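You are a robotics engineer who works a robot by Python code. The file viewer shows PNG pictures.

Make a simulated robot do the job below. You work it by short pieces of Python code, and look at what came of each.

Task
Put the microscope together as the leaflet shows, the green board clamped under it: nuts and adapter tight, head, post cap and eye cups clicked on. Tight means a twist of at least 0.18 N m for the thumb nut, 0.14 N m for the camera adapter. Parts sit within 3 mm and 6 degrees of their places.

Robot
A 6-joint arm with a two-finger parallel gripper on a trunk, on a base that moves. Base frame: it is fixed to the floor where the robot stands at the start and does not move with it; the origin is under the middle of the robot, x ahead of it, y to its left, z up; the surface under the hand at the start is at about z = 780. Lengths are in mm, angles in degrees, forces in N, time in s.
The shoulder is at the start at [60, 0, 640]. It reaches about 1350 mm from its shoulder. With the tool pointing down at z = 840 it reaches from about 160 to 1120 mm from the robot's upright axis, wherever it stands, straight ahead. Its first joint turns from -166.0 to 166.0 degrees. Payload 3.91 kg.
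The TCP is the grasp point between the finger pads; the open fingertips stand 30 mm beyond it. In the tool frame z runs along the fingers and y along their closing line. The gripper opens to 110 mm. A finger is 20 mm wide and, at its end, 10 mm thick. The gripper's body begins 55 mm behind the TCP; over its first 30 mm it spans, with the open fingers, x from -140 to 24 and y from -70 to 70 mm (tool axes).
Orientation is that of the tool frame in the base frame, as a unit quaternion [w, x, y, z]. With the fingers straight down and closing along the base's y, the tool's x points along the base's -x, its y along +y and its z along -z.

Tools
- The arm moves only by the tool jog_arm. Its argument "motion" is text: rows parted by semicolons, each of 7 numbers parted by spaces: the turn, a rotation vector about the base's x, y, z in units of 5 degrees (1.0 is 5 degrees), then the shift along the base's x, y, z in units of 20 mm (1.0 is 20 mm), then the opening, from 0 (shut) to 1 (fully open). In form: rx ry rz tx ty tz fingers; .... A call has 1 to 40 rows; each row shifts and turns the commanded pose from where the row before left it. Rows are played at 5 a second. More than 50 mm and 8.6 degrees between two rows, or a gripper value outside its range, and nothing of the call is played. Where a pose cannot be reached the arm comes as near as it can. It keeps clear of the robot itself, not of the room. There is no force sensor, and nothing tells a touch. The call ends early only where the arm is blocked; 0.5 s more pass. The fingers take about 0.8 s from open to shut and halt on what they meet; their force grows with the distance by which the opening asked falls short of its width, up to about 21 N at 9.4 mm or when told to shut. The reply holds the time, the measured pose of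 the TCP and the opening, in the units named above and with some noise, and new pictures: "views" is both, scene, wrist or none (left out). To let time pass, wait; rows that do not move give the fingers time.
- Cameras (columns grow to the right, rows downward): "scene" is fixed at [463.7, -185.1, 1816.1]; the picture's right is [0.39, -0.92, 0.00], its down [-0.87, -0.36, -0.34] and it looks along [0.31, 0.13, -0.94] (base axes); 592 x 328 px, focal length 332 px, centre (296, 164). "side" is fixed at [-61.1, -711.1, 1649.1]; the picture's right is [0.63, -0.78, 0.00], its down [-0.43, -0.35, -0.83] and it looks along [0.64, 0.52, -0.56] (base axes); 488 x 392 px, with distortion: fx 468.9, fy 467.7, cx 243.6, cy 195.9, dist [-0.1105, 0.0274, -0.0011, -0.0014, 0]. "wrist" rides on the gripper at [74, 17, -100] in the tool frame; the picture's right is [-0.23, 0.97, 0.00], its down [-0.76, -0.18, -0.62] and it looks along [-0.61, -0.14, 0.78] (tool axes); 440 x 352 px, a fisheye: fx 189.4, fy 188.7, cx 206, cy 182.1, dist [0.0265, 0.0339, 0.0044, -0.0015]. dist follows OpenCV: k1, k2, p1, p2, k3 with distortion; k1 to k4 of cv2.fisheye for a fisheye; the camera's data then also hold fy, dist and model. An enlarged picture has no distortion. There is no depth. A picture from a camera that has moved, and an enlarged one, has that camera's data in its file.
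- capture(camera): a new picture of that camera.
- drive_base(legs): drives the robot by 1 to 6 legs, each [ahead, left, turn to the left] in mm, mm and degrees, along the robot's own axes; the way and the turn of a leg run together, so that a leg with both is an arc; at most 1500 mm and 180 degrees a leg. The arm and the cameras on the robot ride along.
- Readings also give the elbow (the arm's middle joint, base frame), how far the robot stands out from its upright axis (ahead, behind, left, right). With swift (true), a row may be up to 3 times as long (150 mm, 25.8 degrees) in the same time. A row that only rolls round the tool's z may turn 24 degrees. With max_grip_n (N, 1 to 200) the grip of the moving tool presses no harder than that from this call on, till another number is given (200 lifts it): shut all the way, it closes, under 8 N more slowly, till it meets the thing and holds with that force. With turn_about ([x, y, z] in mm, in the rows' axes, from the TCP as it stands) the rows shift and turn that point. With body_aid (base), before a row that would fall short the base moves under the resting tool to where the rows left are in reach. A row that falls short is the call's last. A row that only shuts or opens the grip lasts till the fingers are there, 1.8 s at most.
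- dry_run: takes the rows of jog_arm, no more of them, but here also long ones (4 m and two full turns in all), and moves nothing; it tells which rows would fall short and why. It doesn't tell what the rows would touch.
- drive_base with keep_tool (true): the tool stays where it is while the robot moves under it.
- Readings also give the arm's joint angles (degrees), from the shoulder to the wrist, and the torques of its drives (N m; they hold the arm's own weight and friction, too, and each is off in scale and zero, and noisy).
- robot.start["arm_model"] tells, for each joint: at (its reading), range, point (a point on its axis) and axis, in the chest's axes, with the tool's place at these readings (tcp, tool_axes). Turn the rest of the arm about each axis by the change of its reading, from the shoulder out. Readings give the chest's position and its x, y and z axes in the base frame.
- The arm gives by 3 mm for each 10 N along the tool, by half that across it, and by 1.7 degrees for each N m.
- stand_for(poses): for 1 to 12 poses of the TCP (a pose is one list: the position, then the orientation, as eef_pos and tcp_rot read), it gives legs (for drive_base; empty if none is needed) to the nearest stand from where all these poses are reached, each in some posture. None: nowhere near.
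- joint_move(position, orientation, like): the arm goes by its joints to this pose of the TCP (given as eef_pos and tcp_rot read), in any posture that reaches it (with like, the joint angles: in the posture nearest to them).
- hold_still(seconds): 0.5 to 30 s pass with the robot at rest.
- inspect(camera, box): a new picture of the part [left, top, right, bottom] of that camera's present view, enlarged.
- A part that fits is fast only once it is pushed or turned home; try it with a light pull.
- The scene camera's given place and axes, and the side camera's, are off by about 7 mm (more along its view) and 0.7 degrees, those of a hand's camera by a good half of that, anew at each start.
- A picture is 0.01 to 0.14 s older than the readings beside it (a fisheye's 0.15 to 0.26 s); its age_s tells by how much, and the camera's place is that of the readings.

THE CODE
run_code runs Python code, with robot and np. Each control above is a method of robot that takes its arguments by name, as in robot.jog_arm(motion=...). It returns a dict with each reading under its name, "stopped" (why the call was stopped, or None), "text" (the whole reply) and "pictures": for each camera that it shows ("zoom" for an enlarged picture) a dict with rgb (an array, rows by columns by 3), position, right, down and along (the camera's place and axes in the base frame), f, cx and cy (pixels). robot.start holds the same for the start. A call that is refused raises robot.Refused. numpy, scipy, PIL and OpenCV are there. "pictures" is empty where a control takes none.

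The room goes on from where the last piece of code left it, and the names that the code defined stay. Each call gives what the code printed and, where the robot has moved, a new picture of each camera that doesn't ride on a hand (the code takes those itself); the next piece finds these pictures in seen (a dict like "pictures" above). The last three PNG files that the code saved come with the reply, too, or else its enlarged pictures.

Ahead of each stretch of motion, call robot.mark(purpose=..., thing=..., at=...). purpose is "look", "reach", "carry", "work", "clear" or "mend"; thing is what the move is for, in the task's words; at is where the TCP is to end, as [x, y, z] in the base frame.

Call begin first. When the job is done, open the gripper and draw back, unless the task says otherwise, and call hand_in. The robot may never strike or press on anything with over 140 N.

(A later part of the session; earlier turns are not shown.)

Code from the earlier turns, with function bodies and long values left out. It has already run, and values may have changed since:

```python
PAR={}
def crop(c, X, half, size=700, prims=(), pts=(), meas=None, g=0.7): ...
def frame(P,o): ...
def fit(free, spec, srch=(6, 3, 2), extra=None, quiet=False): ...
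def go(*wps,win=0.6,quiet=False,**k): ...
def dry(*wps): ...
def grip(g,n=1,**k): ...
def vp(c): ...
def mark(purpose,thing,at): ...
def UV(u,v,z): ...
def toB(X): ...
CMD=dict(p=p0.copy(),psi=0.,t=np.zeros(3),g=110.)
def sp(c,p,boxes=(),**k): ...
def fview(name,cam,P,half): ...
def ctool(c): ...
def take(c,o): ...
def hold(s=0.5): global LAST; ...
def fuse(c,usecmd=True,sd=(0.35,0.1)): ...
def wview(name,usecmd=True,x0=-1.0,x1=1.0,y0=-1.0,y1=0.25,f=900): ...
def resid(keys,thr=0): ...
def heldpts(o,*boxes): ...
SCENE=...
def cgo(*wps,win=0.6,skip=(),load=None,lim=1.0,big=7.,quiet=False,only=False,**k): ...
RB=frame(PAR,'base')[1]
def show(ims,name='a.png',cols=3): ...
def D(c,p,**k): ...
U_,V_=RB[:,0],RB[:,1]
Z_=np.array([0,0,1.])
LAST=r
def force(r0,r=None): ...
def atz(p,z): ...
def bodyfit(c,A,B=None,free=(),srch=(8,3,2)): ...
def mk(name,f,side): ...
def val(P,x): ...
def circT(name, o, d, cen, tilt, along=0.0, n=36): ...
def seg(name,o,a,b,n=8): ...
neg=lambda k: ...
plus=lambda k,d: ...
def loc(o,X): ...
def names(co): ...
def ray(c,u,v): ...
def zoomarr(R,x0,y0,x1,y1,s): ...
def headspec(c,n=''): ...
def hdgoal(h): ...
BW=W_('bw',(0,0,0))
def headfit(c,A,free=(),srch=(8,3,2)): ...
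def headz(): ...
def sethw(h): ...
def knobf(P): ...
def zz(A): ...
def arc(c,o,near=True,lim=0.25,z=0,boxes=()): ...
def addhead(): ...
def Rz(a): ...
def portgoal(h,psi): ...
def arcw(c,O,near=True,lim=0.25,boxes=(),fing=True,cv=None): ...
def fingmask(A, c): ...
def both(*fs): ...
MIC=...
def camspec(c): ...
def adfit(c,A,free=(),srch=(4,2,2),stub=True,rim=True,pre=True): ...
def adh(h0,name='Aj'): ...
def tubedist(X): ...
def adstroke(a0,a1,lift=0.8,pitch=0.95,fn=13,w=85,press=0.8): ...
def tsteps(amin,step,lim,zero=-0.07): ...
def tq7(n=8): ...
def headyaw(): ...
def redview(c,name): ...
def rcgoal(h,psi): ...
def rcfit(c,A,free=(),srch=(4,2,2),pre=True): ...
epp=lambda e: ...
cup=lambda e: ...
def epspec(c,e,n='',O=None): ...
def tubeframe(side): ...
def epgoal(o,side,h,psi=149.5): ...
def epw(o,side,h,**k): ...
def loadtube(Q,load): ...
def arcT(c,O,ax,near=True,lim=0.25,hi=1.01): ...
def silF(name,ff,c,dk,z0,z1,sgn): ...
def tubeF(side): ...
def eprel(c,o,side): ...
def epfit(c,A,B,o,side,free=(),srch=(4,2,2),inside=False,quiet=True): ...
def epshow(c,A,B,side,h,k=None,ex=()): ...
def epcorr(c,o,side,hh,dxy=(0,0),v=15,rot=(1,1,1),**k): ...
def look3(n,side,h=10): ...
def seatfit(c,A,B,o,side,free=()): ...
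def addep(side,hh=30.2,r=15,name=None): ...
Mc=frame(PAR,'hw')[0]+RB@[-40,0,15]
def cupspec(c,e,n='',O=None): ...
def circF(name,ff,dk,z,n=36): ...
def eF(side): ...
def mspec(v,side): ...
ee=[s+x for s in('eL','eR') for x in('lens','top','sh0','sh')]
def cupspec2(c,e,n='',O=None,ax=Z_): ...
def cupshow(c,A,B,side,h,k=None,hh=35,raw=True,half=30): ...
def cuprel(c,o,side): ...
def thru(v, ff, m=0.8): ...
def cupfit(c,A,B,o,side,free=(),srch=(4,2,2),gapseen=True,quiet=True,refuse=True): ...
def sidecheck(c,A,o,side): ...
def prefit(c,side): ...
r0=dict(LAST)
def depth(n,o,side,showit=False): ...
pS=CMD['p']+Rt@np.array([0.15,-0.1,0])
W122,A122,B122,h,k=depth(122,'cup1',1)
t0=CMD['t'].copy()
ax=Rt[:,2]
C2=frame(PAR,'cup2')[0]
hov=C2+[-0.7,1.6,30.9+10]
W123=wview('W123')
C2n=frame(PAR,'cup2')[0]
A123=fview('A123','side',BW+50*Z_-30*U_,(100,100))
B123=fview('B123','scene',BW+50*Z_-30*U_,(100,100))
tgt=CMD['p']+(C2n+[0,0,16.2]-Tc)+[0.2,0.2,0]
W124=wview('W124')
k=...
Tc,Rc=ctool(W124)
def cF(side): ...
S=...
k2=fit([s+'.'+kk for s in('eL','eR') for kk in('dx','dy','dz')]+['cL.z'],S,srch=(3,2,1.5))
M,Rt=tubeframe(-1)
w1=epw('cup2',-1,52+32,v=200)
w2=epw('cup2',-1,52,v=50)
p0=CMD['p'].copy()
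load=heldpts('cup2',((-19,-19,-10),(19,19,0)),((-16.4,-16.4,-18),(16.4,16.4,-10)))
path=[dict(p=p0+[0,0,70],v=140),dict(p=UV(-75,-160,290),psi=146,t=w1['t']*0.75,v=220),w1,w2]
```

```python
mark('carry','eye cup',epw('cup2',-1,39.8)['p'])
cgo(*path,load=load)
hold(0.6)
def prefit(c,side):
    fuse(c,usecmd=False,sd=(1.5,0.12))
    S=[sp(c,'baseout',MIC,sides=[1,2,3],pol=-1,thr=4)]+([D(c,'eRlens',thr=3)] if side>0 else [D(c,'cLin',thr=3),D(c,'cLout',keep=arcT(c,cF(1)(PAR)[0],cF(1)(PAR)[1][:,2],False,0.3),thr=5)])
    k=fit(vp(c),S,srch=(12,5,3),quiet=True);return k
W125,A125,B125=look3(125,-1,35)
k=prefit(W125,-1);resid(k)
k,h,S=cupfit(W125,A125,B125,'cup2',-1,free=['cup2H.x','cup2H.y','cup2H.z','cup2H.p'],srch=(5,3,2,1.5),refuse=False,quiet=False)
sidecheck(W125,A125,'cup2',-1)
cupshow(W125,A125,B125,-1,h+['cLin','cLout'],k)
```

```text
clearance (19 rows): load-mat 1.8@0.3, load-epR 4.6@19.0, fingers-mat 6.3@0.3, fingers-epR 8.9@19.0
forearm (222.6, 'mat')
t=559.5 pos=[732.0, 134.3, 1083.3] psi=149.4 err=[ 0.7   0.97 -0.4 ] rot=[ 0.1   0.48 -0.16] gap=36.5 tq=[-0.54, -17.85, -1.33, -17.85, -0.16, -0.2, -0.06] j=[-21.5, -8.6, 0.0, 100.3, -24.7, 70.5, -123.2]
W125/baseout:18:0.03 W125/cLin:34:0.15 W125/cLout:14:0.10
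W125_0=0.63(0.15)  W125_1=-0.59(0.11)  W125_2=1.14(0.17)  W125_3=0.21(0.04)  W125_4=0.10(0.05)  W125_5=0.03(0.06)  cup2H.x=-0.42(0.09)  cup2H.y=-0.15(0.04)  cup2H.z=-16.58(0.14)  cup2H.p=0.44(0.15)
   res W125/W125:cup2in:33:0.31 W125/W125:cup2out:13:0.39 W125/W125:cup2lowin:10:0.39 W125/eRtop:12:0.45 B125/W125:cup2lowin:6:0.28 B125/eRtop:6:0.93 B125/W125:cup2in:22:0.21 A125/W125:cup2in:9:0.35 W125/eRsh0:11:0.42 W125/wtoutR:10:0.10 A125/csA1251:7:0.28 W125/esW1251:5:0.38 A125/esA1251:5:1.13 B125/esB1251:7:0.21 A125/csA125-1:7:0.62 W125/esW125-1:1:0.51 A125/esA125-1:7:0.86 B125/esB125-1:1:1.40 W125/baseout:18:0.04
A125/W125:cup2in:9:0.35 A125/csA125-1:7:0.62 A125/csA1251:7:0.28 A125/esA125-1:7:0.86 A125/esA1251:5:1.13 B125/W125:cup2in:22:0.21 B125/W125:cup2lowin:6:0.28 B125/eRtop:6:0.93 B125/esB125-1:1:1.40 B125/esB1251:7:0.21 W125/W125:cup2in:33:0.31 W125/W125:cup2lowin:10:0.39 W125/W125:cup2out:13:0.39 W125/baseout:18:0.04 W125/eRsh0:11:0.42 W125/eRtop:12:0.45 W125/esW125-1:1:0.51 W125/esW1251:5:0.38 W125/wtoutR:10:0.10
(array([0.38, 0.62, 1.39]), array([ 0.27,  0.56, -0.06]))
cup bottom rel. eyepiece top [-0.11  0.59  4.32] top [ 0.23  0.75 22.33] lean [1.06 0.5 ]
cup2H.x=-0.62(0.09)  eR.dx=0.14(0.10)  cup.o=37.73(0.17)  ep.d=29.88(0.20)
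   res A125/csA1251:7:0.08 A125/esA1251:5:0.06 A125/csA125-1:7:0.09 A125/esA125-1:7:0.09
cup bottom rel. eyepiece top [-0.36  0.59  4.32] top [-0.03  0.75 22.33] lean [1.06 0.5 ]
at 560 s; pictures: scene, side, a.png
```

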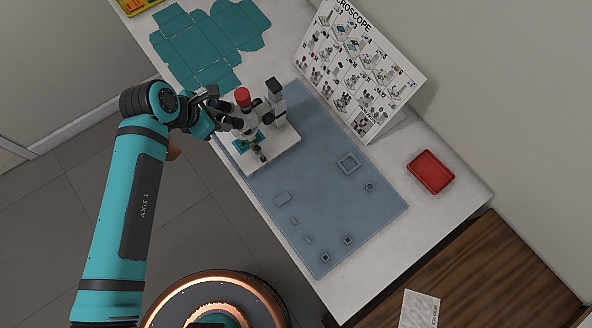

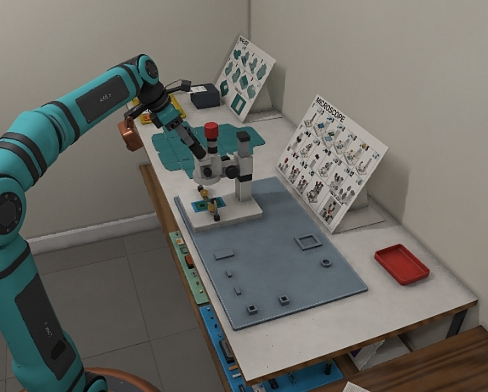

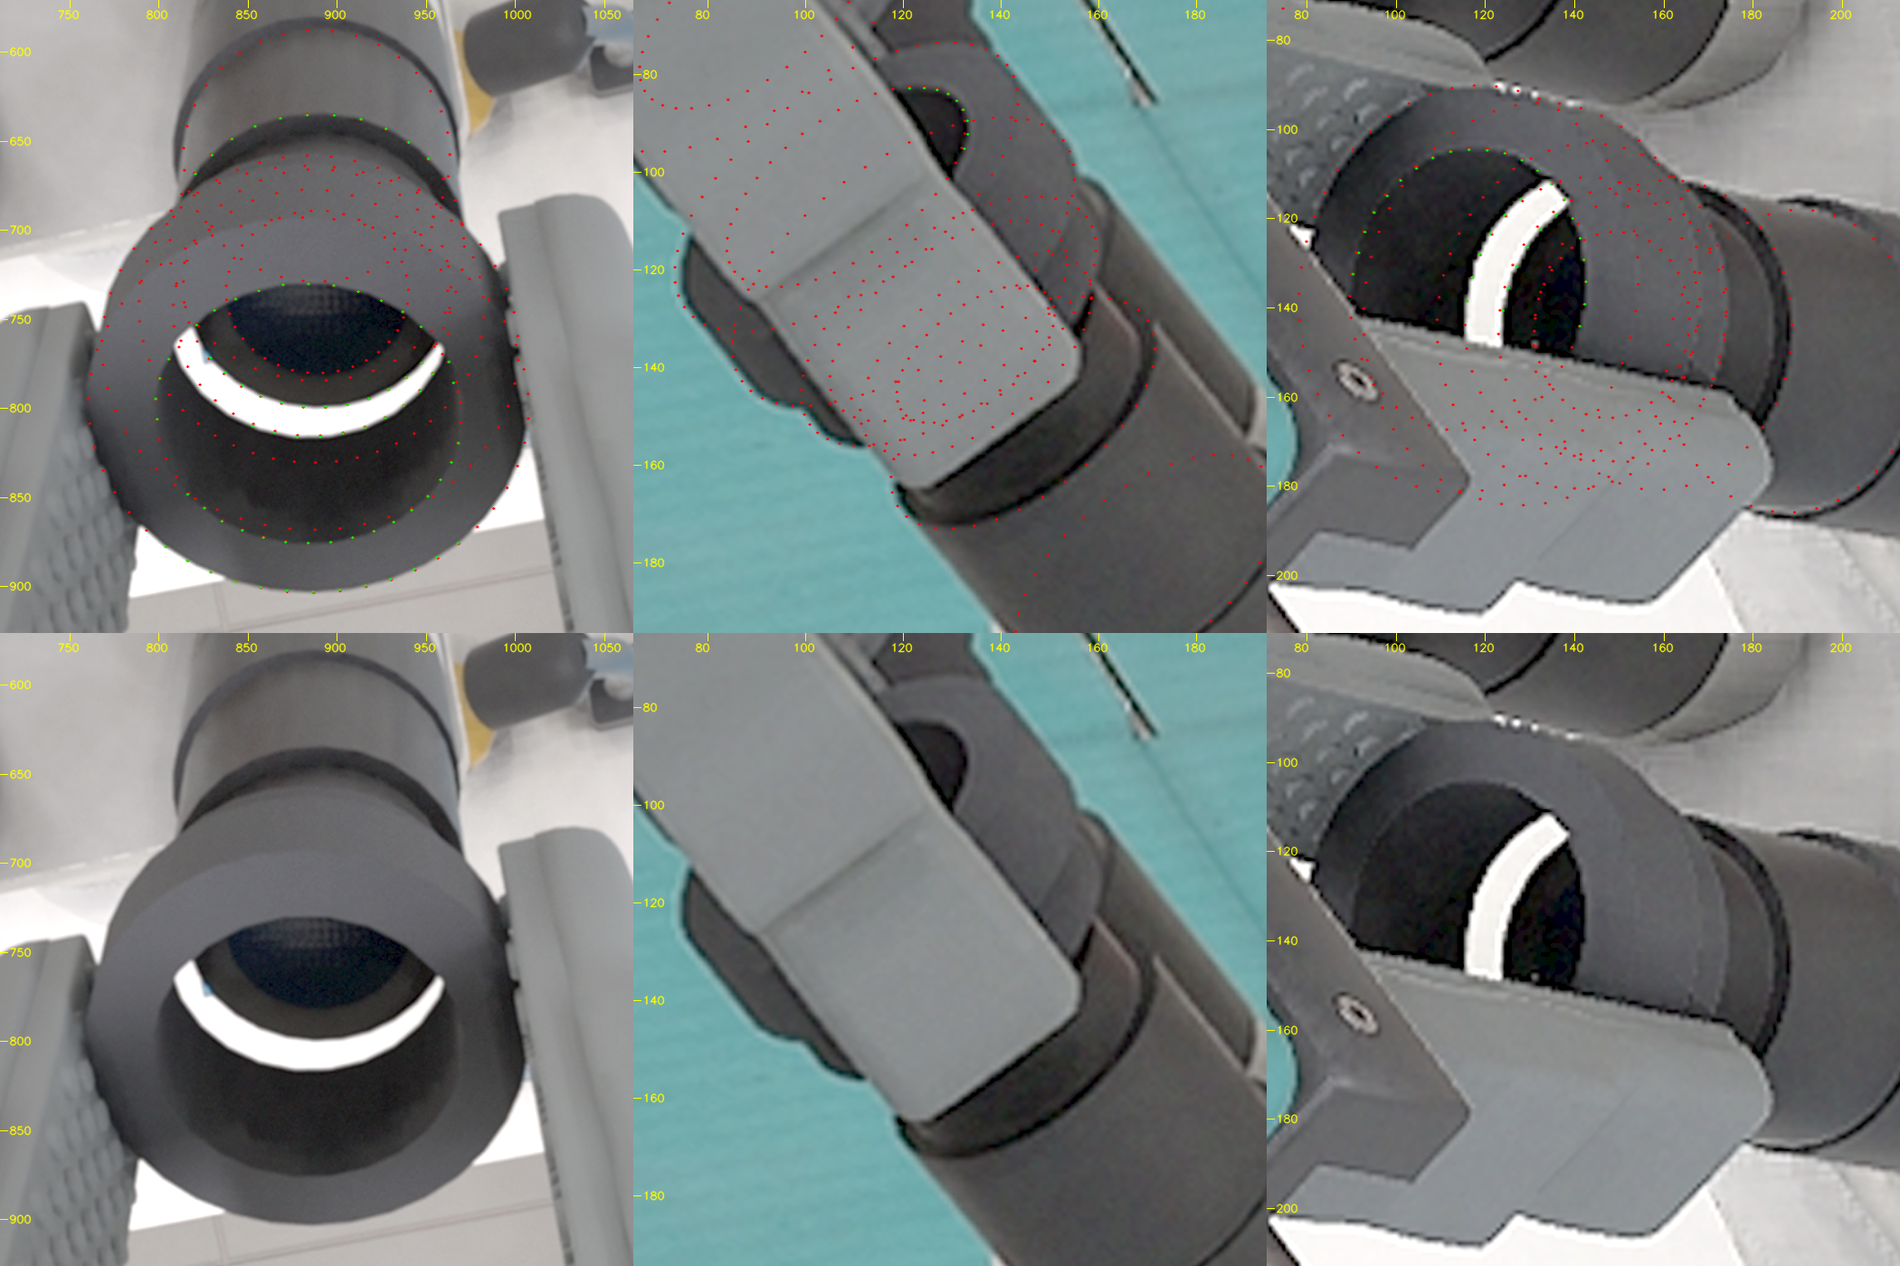

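```python
PAR['cup2H.p']=0.0
k,h,S=cupfit(W125,A125,B125,'cup2',-1,free=['cup2H.x','cup2H.y','cup2H.z'],srch=(3,2,1.5),refuse=False)
w=epcorr(W125,'cup2',-1,30.2+PAR['eR.dz']+18+1.4,dxy=(PAR['eR.dx']-0.55,PAR['eR.dy']+0.15),v=12,s=1);print((w['p']-CMD['p'])@Rt,w['t']-CMD['t'],w['psi'])
go(w);hold(0.6)
W126,A126,B126=look3(126,-1,35)
k=prefit(W126,-1)
k,h,S=cupfit(W126,A126,B126,'cup2',-1,srch=(5,3,2,1.5),refuse=False)
sidecheck(W126,A126,'cup2',-1)
cupshow(W126,A126,B126,-1,h+['cLin','cLout'],k)
```

```text
A125/W125:cup2in:9:0.50 A125/csA125-1:7:0.53 A125/csA1251:7:0.19 A125/esA125-1:7:0.86 A125/esA1251:5:1.13 B125/W125:cup2in:22:0.19 B125/W125:cup2lowin:6:0.16 B125/eRtop:5:0.93 B125/esB125-1:1:1.40 B125/esB1251:7:0.21 W125/W125:cup2in:33:0.21 W125/W125:cup2lowin:10:1.06 W125/W125:cup2out:13:0.28 W125/baseout:18:0.04 W125/eRsh0:11:0.42 W125/eRtop:12:0.59 W125/esW125-1:1:0.56 W125/esW1251:5:0.26 W125/wtoutR:10:0.11
(array([0.39, 0.62, 1.22]), array([ 0.26,  0.56, -0.06]))
cup bottom rel. eyepiece top [0.02 0.63 4.34] top [ 0.24  0.7  22.35] lean [0.71 0.22]
[-0.99 -0.61 -2.96] [-0.16 -0.73  0.  ] 149.52782531133641
t=561.4 pos=[731.8, 133.3, 1081.7] psi=149.5 err=[0.25 0.82 1.06] rot=[-0.03  0.41 -0.26] gap=36.5 tq=[-0.86, -17.14, -1.34, -18.67, -0.22, -0.24, -0.11] j=[-21.6, -8.7, 0.0, 100.7, -25.3, 69.8, -122.7]
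A126/W126:cup2in:9:0.53 A126/csA126-1:7:0.56 A126/csA1261:7:0.19 A126/esA126-1:7:0.89 A126/esA1261:5:1.12 B126/W126:cup2in:20:0.19 B126/W126:cup2lowin:6:0.15 B126/eRtop:6:0.93 B126/esB126-1:1:0.33 B126/esB1261:7:0.22 W126/W126:cup2in:35:0.23 W126/W126:cup2lowin:10:1.15 W126/W126:cup2out:13:0.40 W126/baseout:16:0.03 W126/eRsh0:11:0.41 W126/eRtop:12:0.74 W126/esW126-1:1:0.53 W126/esW1261:5:0.59 W126/wtoutR:10:0.10
(array([0.75, 0.96, 2.27]), array([ 0.15,  0.57, -0.22]))
cup bottom rel. eyepiece top [0.12 0.53 2.23] top [ 0.11  0.58 20.24] lean [-0.04  0.17]
cup2H.x=-0.67(0.09)  eR.dx=0.14(0.10)  cup.o=37.73(0.17)  ep.d=29.88(0.20)
   res A126/csA1261:7:0.03 A126/esA1261:5:0.08 A126/csA126-1:7:0.02 A126/esA126-1:7:0.08
cup bottom rel. eyepiece top [-0.17  0.53  2.23] top [-0.18  0.58 20.24] lean [-0.04  0.17]
at 562 s; pictures: scene, side, a.png
```

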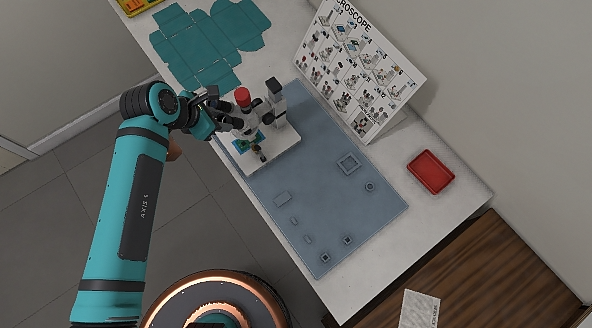

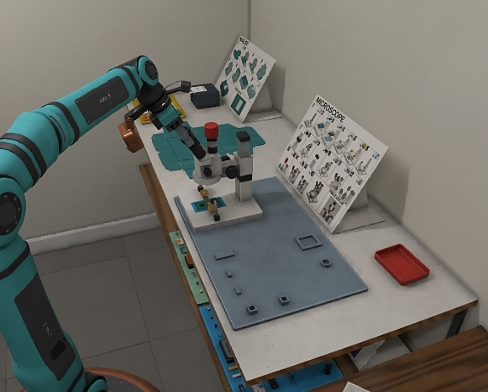

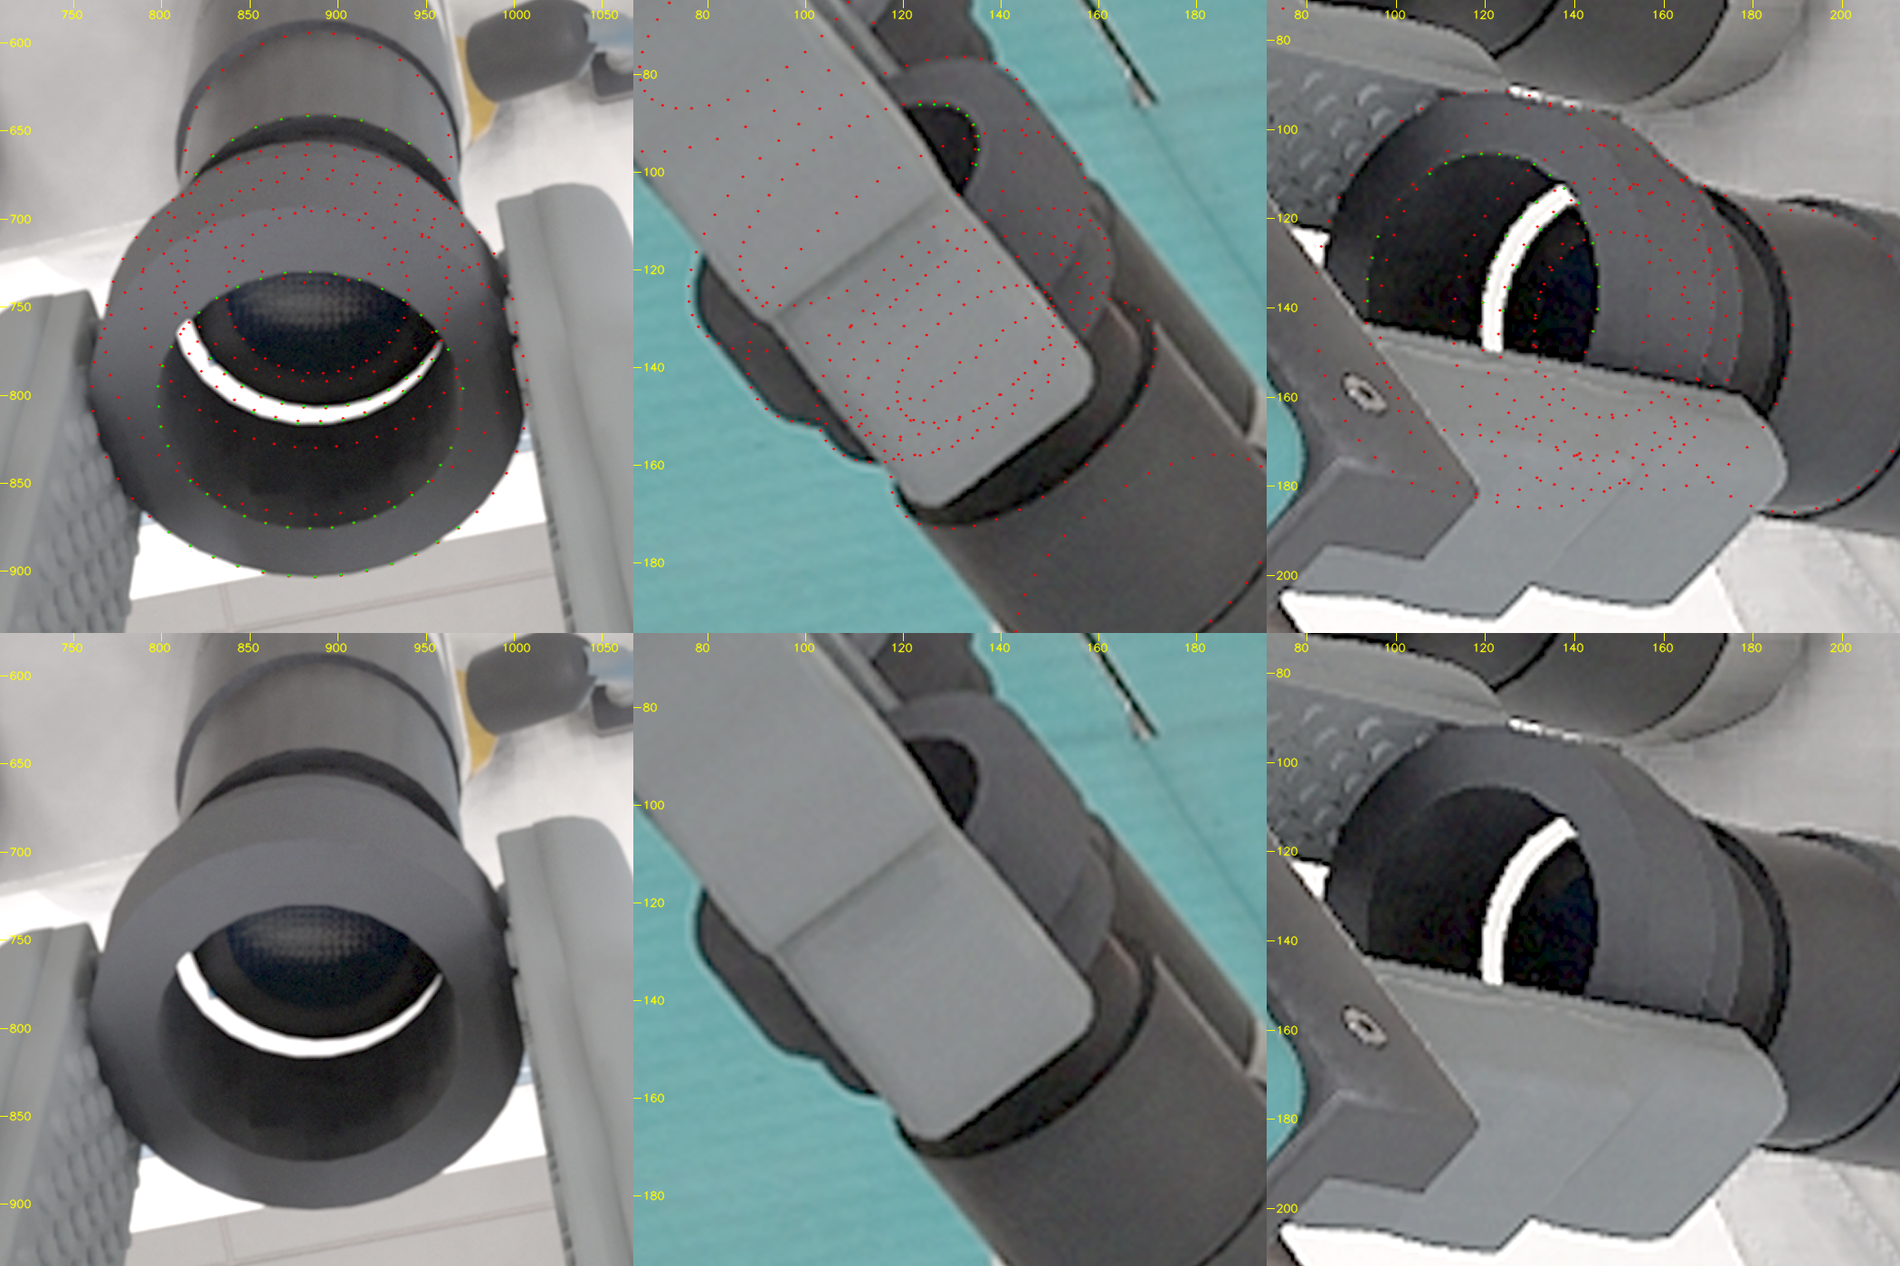

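```python
r0=dict(LAST);M,Rt=tubeframe(-1)
pA=CMD['p']+Rt@np.array([0,-0.6,-0.8]);pB=CMD['p']+Rt@np.array([0,-0.6,-5.3])
go(dict(p=pA,v=4),dict(p=pB,v=7));hold(0.5)
print(force(r0))
W127,A127,B127=look3(127,-1,35)
prefit(W127,-1)
k,h,S=cupfit(W127,A127,B127,'cup2',-1,srch=(5,3,2,1.5),refuse=False,gapseen=False)
sidecheck(W127,A127,'cup2',-1)
cupshow(W127,A127,B127,-1,h,k)
```

```text
t=564.0 pos=[734.3, 129.5, 1077.4] psi=149.5 err=[ 0.73 -1.11  1.33] rot=[-0.03  0.41 -0.26] gap=36.5 tq=[-0.25, -18.06, -1.28, -17.69, -0.22, -0.24, -0.13] j=[-21.3, -8.7, 0.0, 101.2, -25.3, 69.2, -122.9]
[-1.02  0.55]
A127/W127:cup2in:9:0.35 A127/csA127-1:7:0.58 A127/csA1271:7:0.30 A127/esA127-1:7:0.87 A127/esA1271:5:1.02 B127/W127:cup2in:20:0.06 B127/esB1271:7:0.21 W127/W127:cup2in:38:0.28 W127/W127:cup2out:12:0.38 W127/baseout:15:0.05 W127/esW1271:4:0.11 W127/wtoutR:9:0.26
(array([ 0.19, -0.02,  2.09]), array([ 0.15,  0.57, -0.2 ]))
cup bottom rel. eyepiece top [ 0.05 -1.2  -3.23] top [ 0.04 -1.15 14.78] lean [-0.04  0.16]
cup2H.x=-0.74(0.09)  eR.dx=0.11(0.10)  cup.o=37.81(0.18)  ep.d=29.88(0.20)
   res A127/csA1271:7:0.13 A127/esA1271:5:0.04 A127/csA127-1:7:0.02 A127/esA127-1:7:0.11
cup bottom rel. eyepiece top [-0.14 -1.2  -3.23] top [-0.16 -1.15 14.78] lean [-0.04  0.16]
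at 564 s; pictures: scene, side, a.png
```

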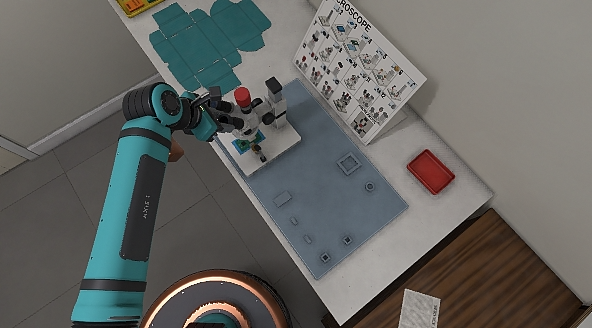

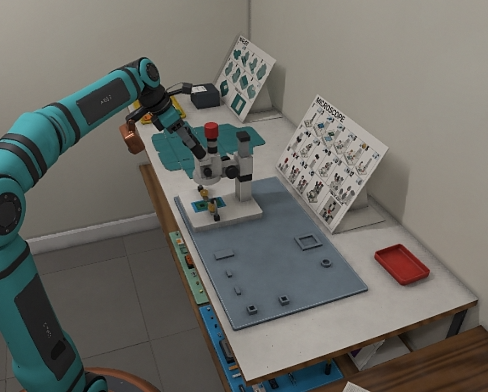

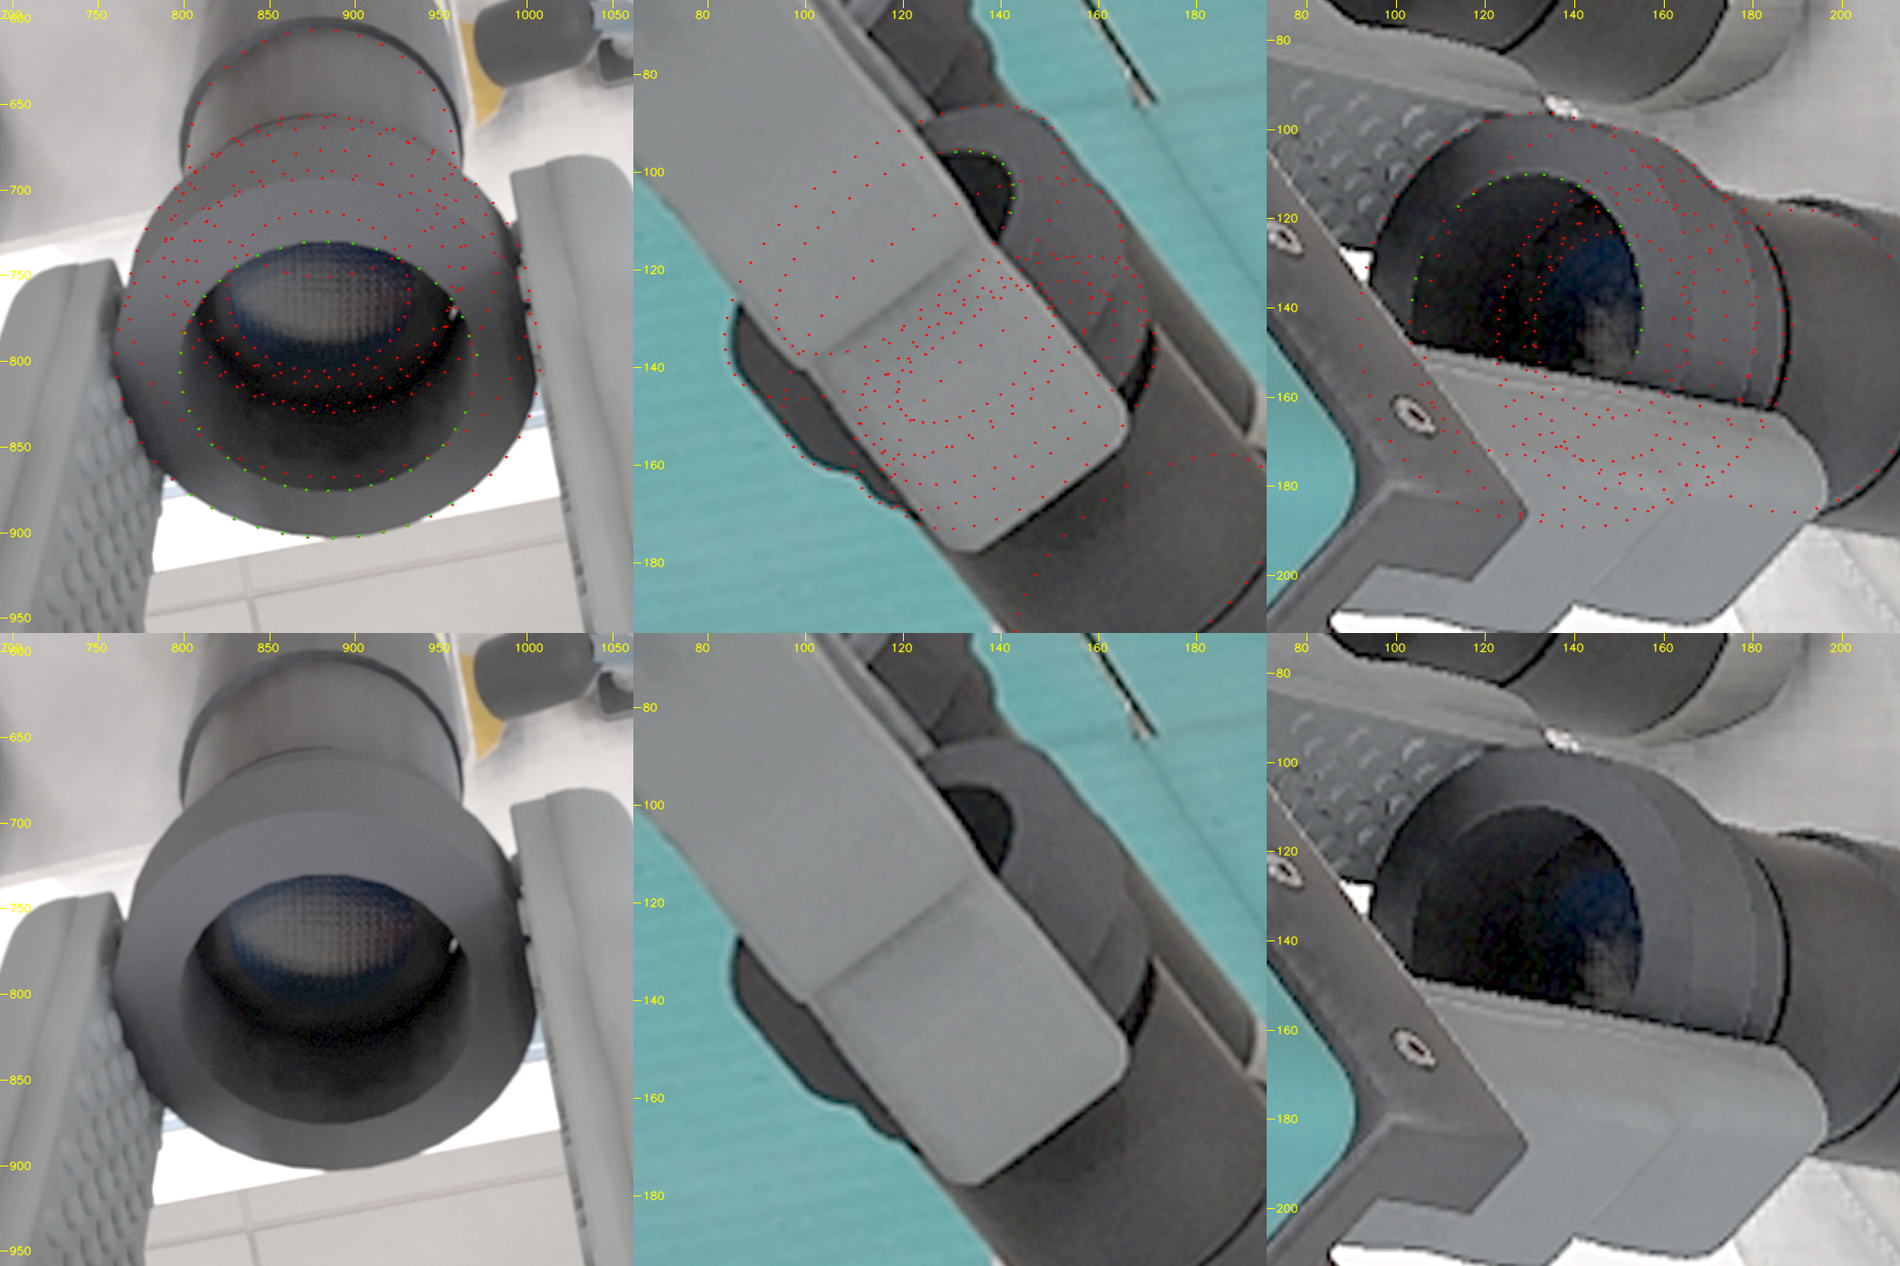

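```python
mark('work','eye cup',CMD['p']-Rt[:,2]*5)
pS=CMD['p']+Rt@np.array([0,0.75,0])
go(dict(p=pS-Rt[:,2]*1.5,v=6),dict(p=pS-Rt[:,2]*6.0,v=8));hold(0.5);print('F',force(r0))
W128,A128,B128,h,k=depth(128,'cup2',-1)
cupshow(W128,A128,B128,-1,h,k)
```

```text
t=566.1 pos=[736.4, 129.3, 1072.3] psi=149.5 err=[-0.17 -0.43  1.4 ] rot=[ 0.05  0.27 -0.22] gap=36.5 tq=[-0.12, -16.15, -1.06, -15.62, 0.09, 0.33, 0.01] j=[-21.2, -8.6, 0.0, 101.5, -25.5, 68.6, -122.7]
F [3.32 5.39]
A128/W128:cup2in:9:0.21 A128/csA128-1:7:0.67 A128/csA1281:3:0.48 A128/esA128-1:7:0.26 A128/esA1281:5:0.49 B128/W128:cup2in:22:0.18 B128/esB1281:7:0.89 W128/W128:cup2in:36:0.28 W128/W128:cup2out:12:0.37 W128/baseout:15:0.02 W128/esW1281:2:0.07 W128/wtoutR:9:0.24
(array([-0.81,  0.61,  2.96]), array([ 0.06,  0.36, -0.18]))
cup bottom rel. eyepiece top [-0.4  -0.38 -7.92] top [-0.48 -0.35 10.09] lean [-0.27  0.12]
in hand z -16.45 cmd axial 53.61
at 567 s; pictures: scene, side, a.png
```

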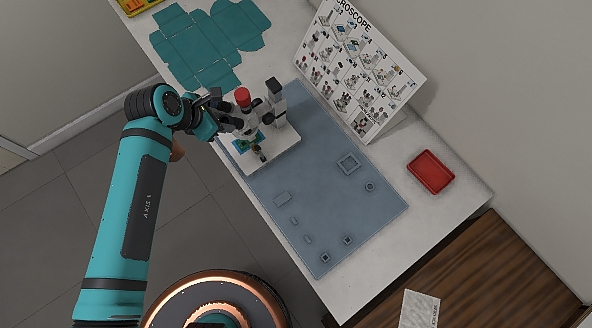

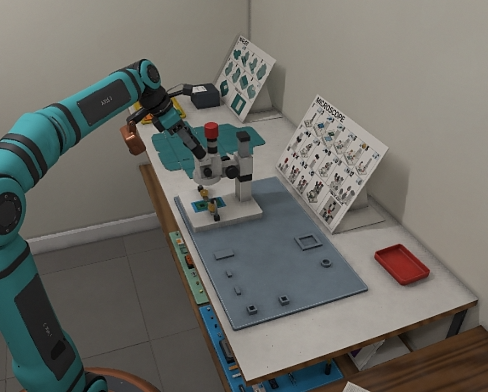

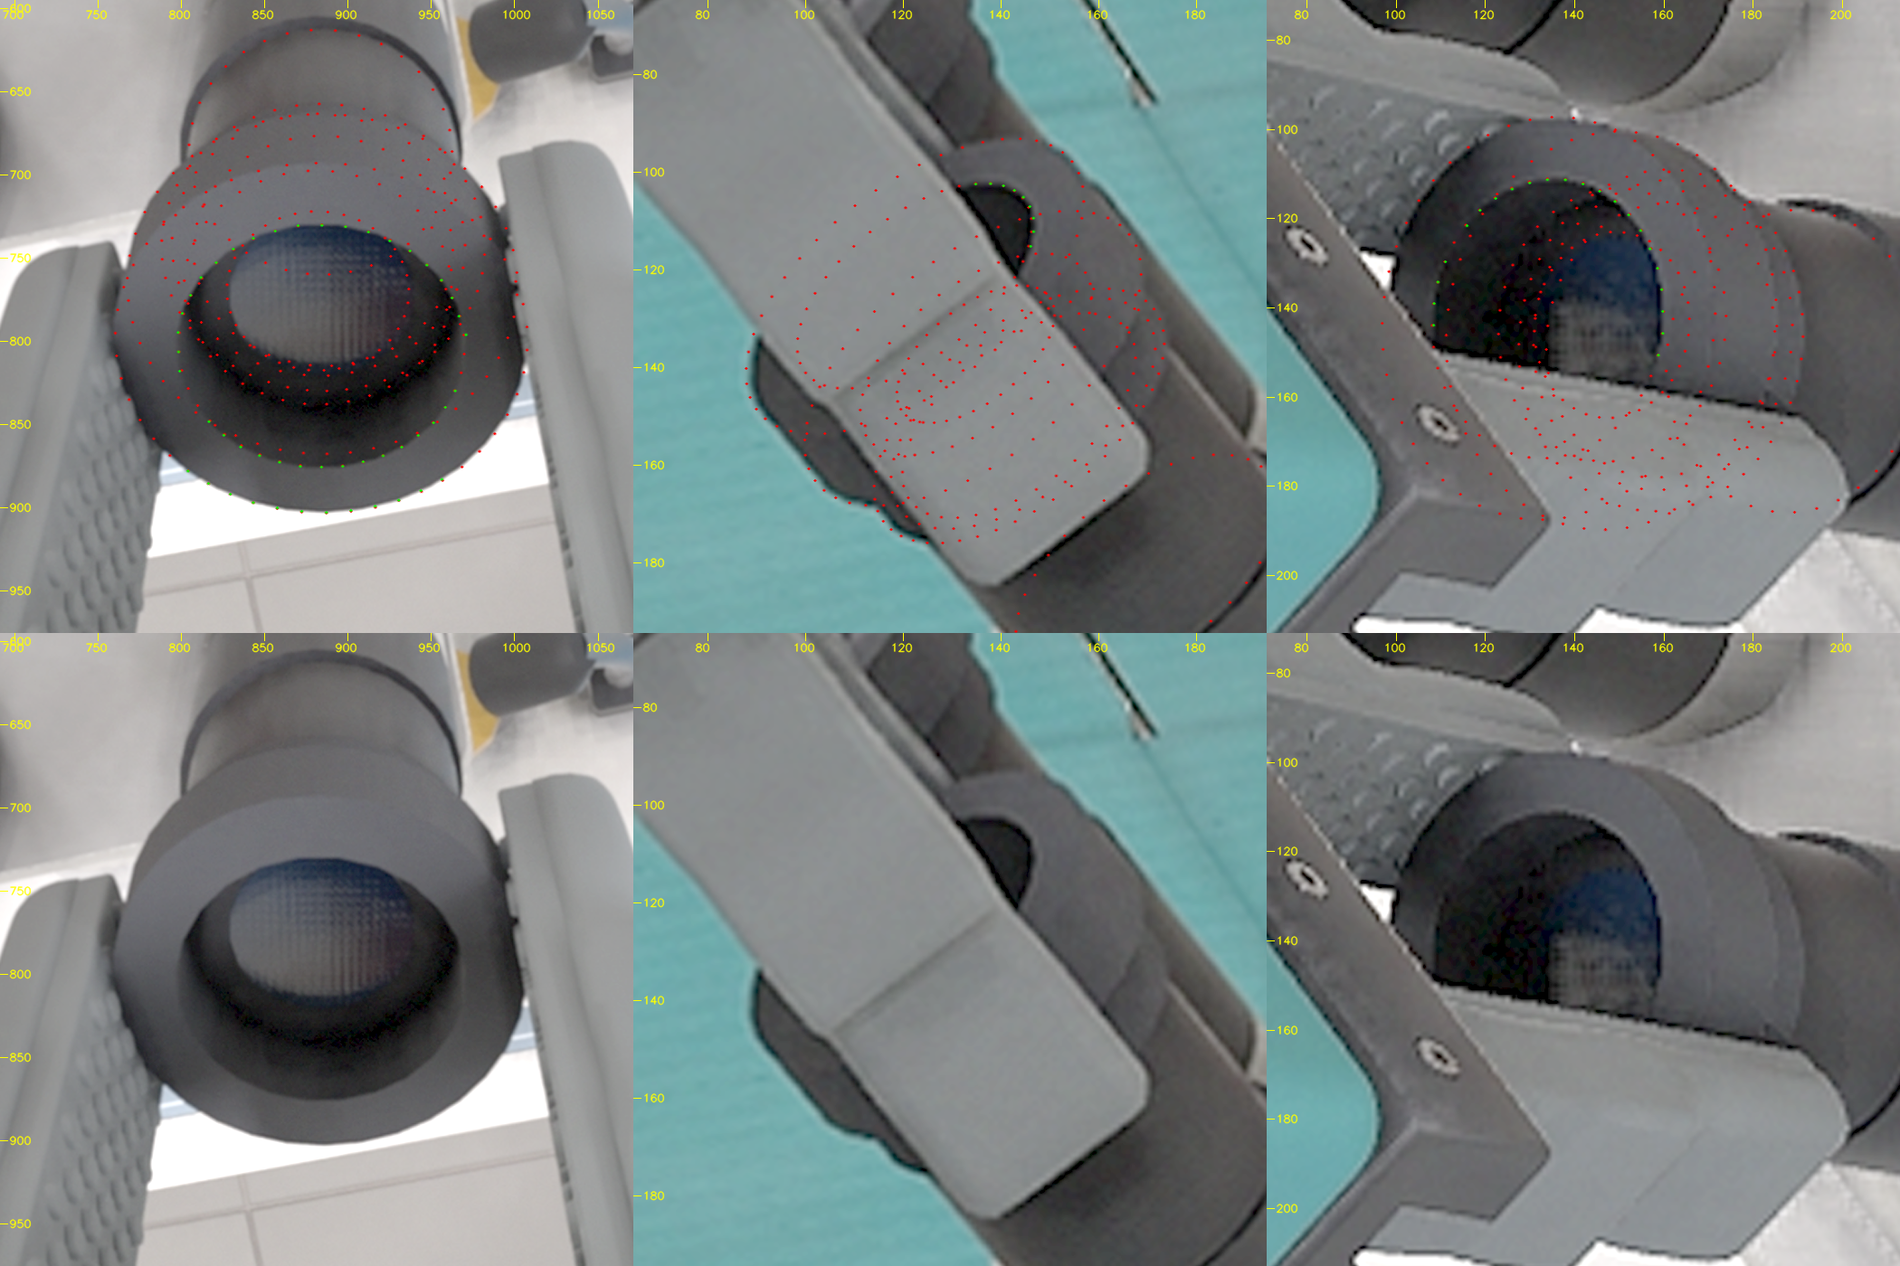

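```python
go(dict(p=pS-Rt[:,2]*12.3,v=6));hold(0.5);print('F',force(r0))
W129,A129,B129,h,k=depth(129,'cup2',-1)
go(dict(p=pS-Rt[:,2]*2.0,v=10));hold(0.5);print('F',force(r0))
W130,A130,B130,h,k=depth(130,'cup2',-1)
show([crop(v,M+Rt[:,2]*22,36,g=0.55) for v in(W129,A129,B129,W130,A130,B130)],'a.png',3)
```

```text
t=568.5 pos=[736.6, 129.1, 1072.6] psi=149.5 err=[-2.73  0.97  7.13] rot=[ 0.02  0.25 -0.6 ] gap=36.5 tq=[1.62, -7.76, -1.59, -11.24, -0.19, -0.47, -0.14] j=[-21.0, -8.4, 0.0, 101.5, -25.4, 68.5, -122.6]
F [17.26 12.51]
A129/W129:cup2in:9:0.30 A129/csA129-1:7:0.66 A129/csA1291:7:1.12 A129/esA129-1:7:0.16 A129/esA1291:5:0.69 B129/W129:cup2in:21:0.18 B129/esB1291:6:0.44 W129/W129:cup2in:36:0.43 W129/W129:cup2out:12:0.26 W129/baseout:15:0.04 W129/esW1291:2:0.08 W129/wtoutR:8:0.42
(array([-2.91,  1.96,  7.64]), array([ 0.14,  0.32, -0.39]))
cup bottom rel. eyepiece top [-0.18 -0.29 -8.17] top [-0.26 -0.24  9.84] lean [-0.26  0.15]
in hand z -15.69 cmd axial 47.31
t=571.1 pos=[736.1, 131.3, 1074.9] psi=149.5 err=[1.28 0.55 0.55] rot=[-0.14  0.32 -0.39] gap=36.5 tq=[-2.33, -18.07, -1.38, -19.0, 0.02, -0.19, -0.02] j=[-21.3, -8.5, 0.0, 101.3, -25.5, 69.0, -122.6]
F [-0.47  0.89]
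A130/W130:cup2in:9:0.19 A130/csA130-1:7:0.70 A130/csA1301:5:0.43 A130/esA130-1:7:0.88 A130/esA1301:5:1.11 B130/W130:cup2in:21:0.13 B130/esB1301:7:0.41 W130/W130:cup2in:39:0.35 W130/W130:cup2out:13:0.41 W130/baseout:15:0.03 W130/esW130-1:3:0.52 W130/esW1301:1:0.99 W130/wtoutR:10:0.37
(array([0.66, 0.54, 1.09]), array([-0.02,  0.49, -0.28]))
cup bottom rel. eyepiece top [-0.27  0.2  -5.38] top [-0.33  0.29 12.63] lean [-0.2   0.29]
in hand z -15.63 cmd axial 57.61
at 572 s; pictures: scene, side, a.png
```

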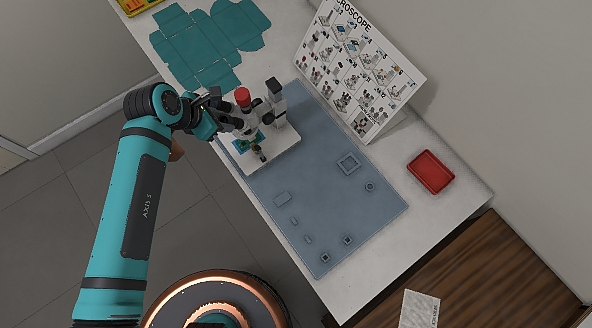

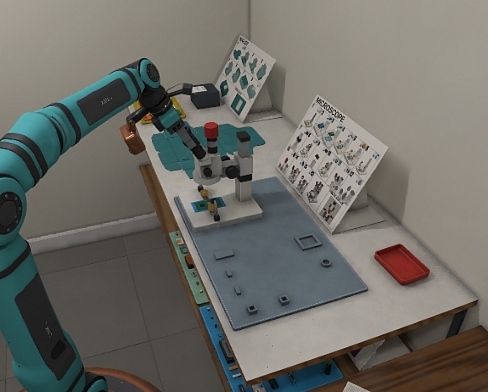

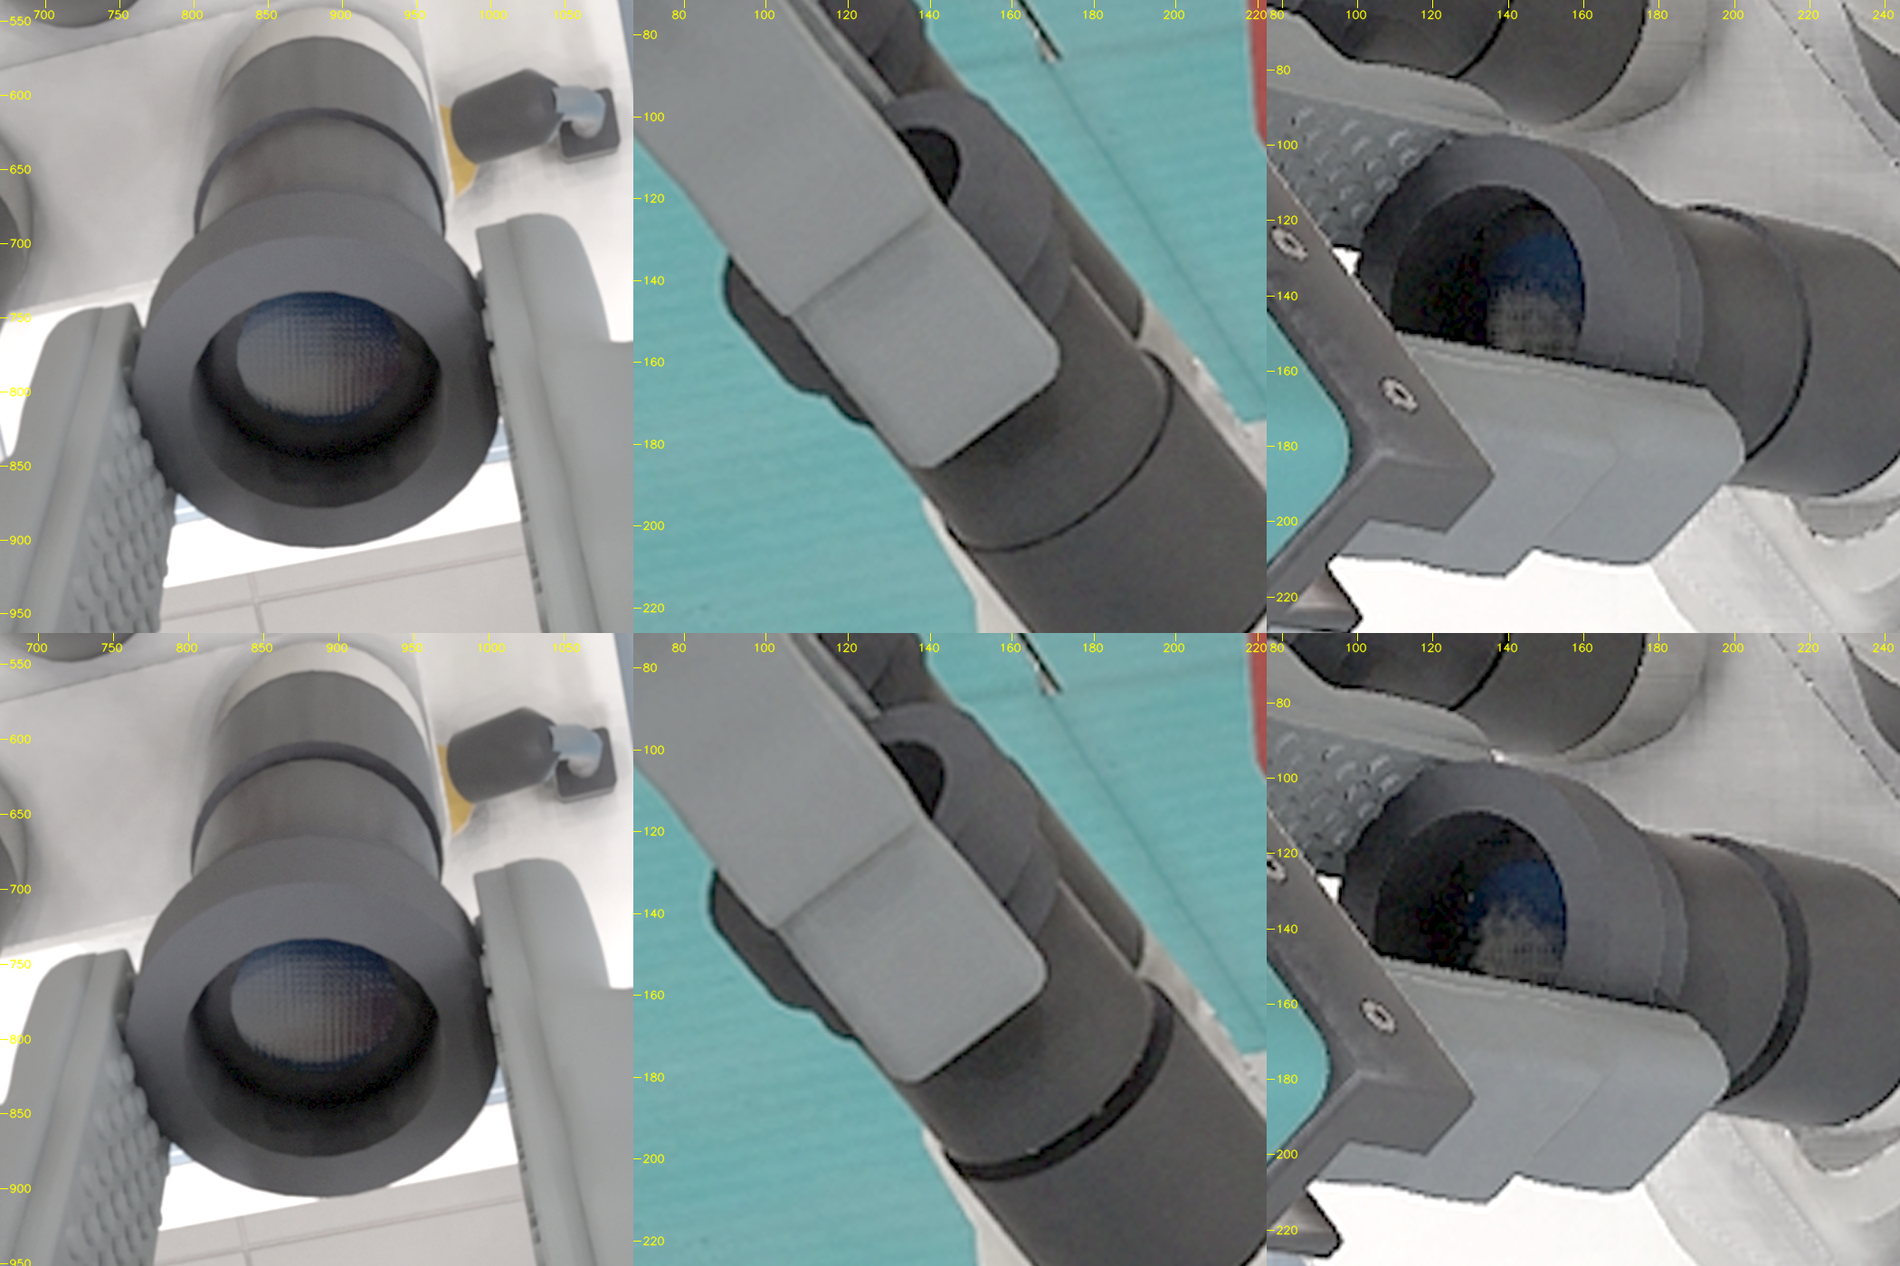

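```python
go(dict(p=pS-Rt[:,2]*6.3,v=10));hold(0.5);print('F',force(r0))
W131,A131,B131,h,k=depth(131,'cup2',-1)
show([crop(v,M+Rt[:,2]*22,36,g=0.55) for v in(W131,A131,B131)],'a.png',3)
```

```text
t=572.9 pos=[737.1, 129.2, 1071.4] psi=149.5 err=[ 0.39 -0.46  0.76] rot=[-0.03  0.41 -0.26] gap=36.5 tq=[-0.97, -16.37, -1.6, -16.49, -0.09, 0.11, -0.03] j=[-21.1, -8.6, 0.0, 101.6, -25.4, 68.6, -122.7]
F [3.15 4.04]
A131/W131:cup2in:9:0.19 A131/csA131-1:7:0.70 A131/csA1311:4:0.32 A131/esA131-1:7:0.31 A131/esA1311:5:0.49 B131/W131:cup2in:21:0.20 B131/esB1311:7:0.63 W131/W131:cup2in:36:0.37 W131/W131:cup2out:12:1.00 W131/baseout:15:0.03 W131/esW1311:3:0.06 W131/wtoutR:10:0.19
(array([-0.93,  0.69,  2.64]), array([ 0.09,  0.46, -0.22]))
cup bottom rel. eyepiece top [-0.74 -0.4  -7.59] top [-0.8  -0.35 10.42] lean [-0.17  0.17]
in hand z -15.61 cmd axial 53.31
at 573 s; pictures: scene, side, a.png
```

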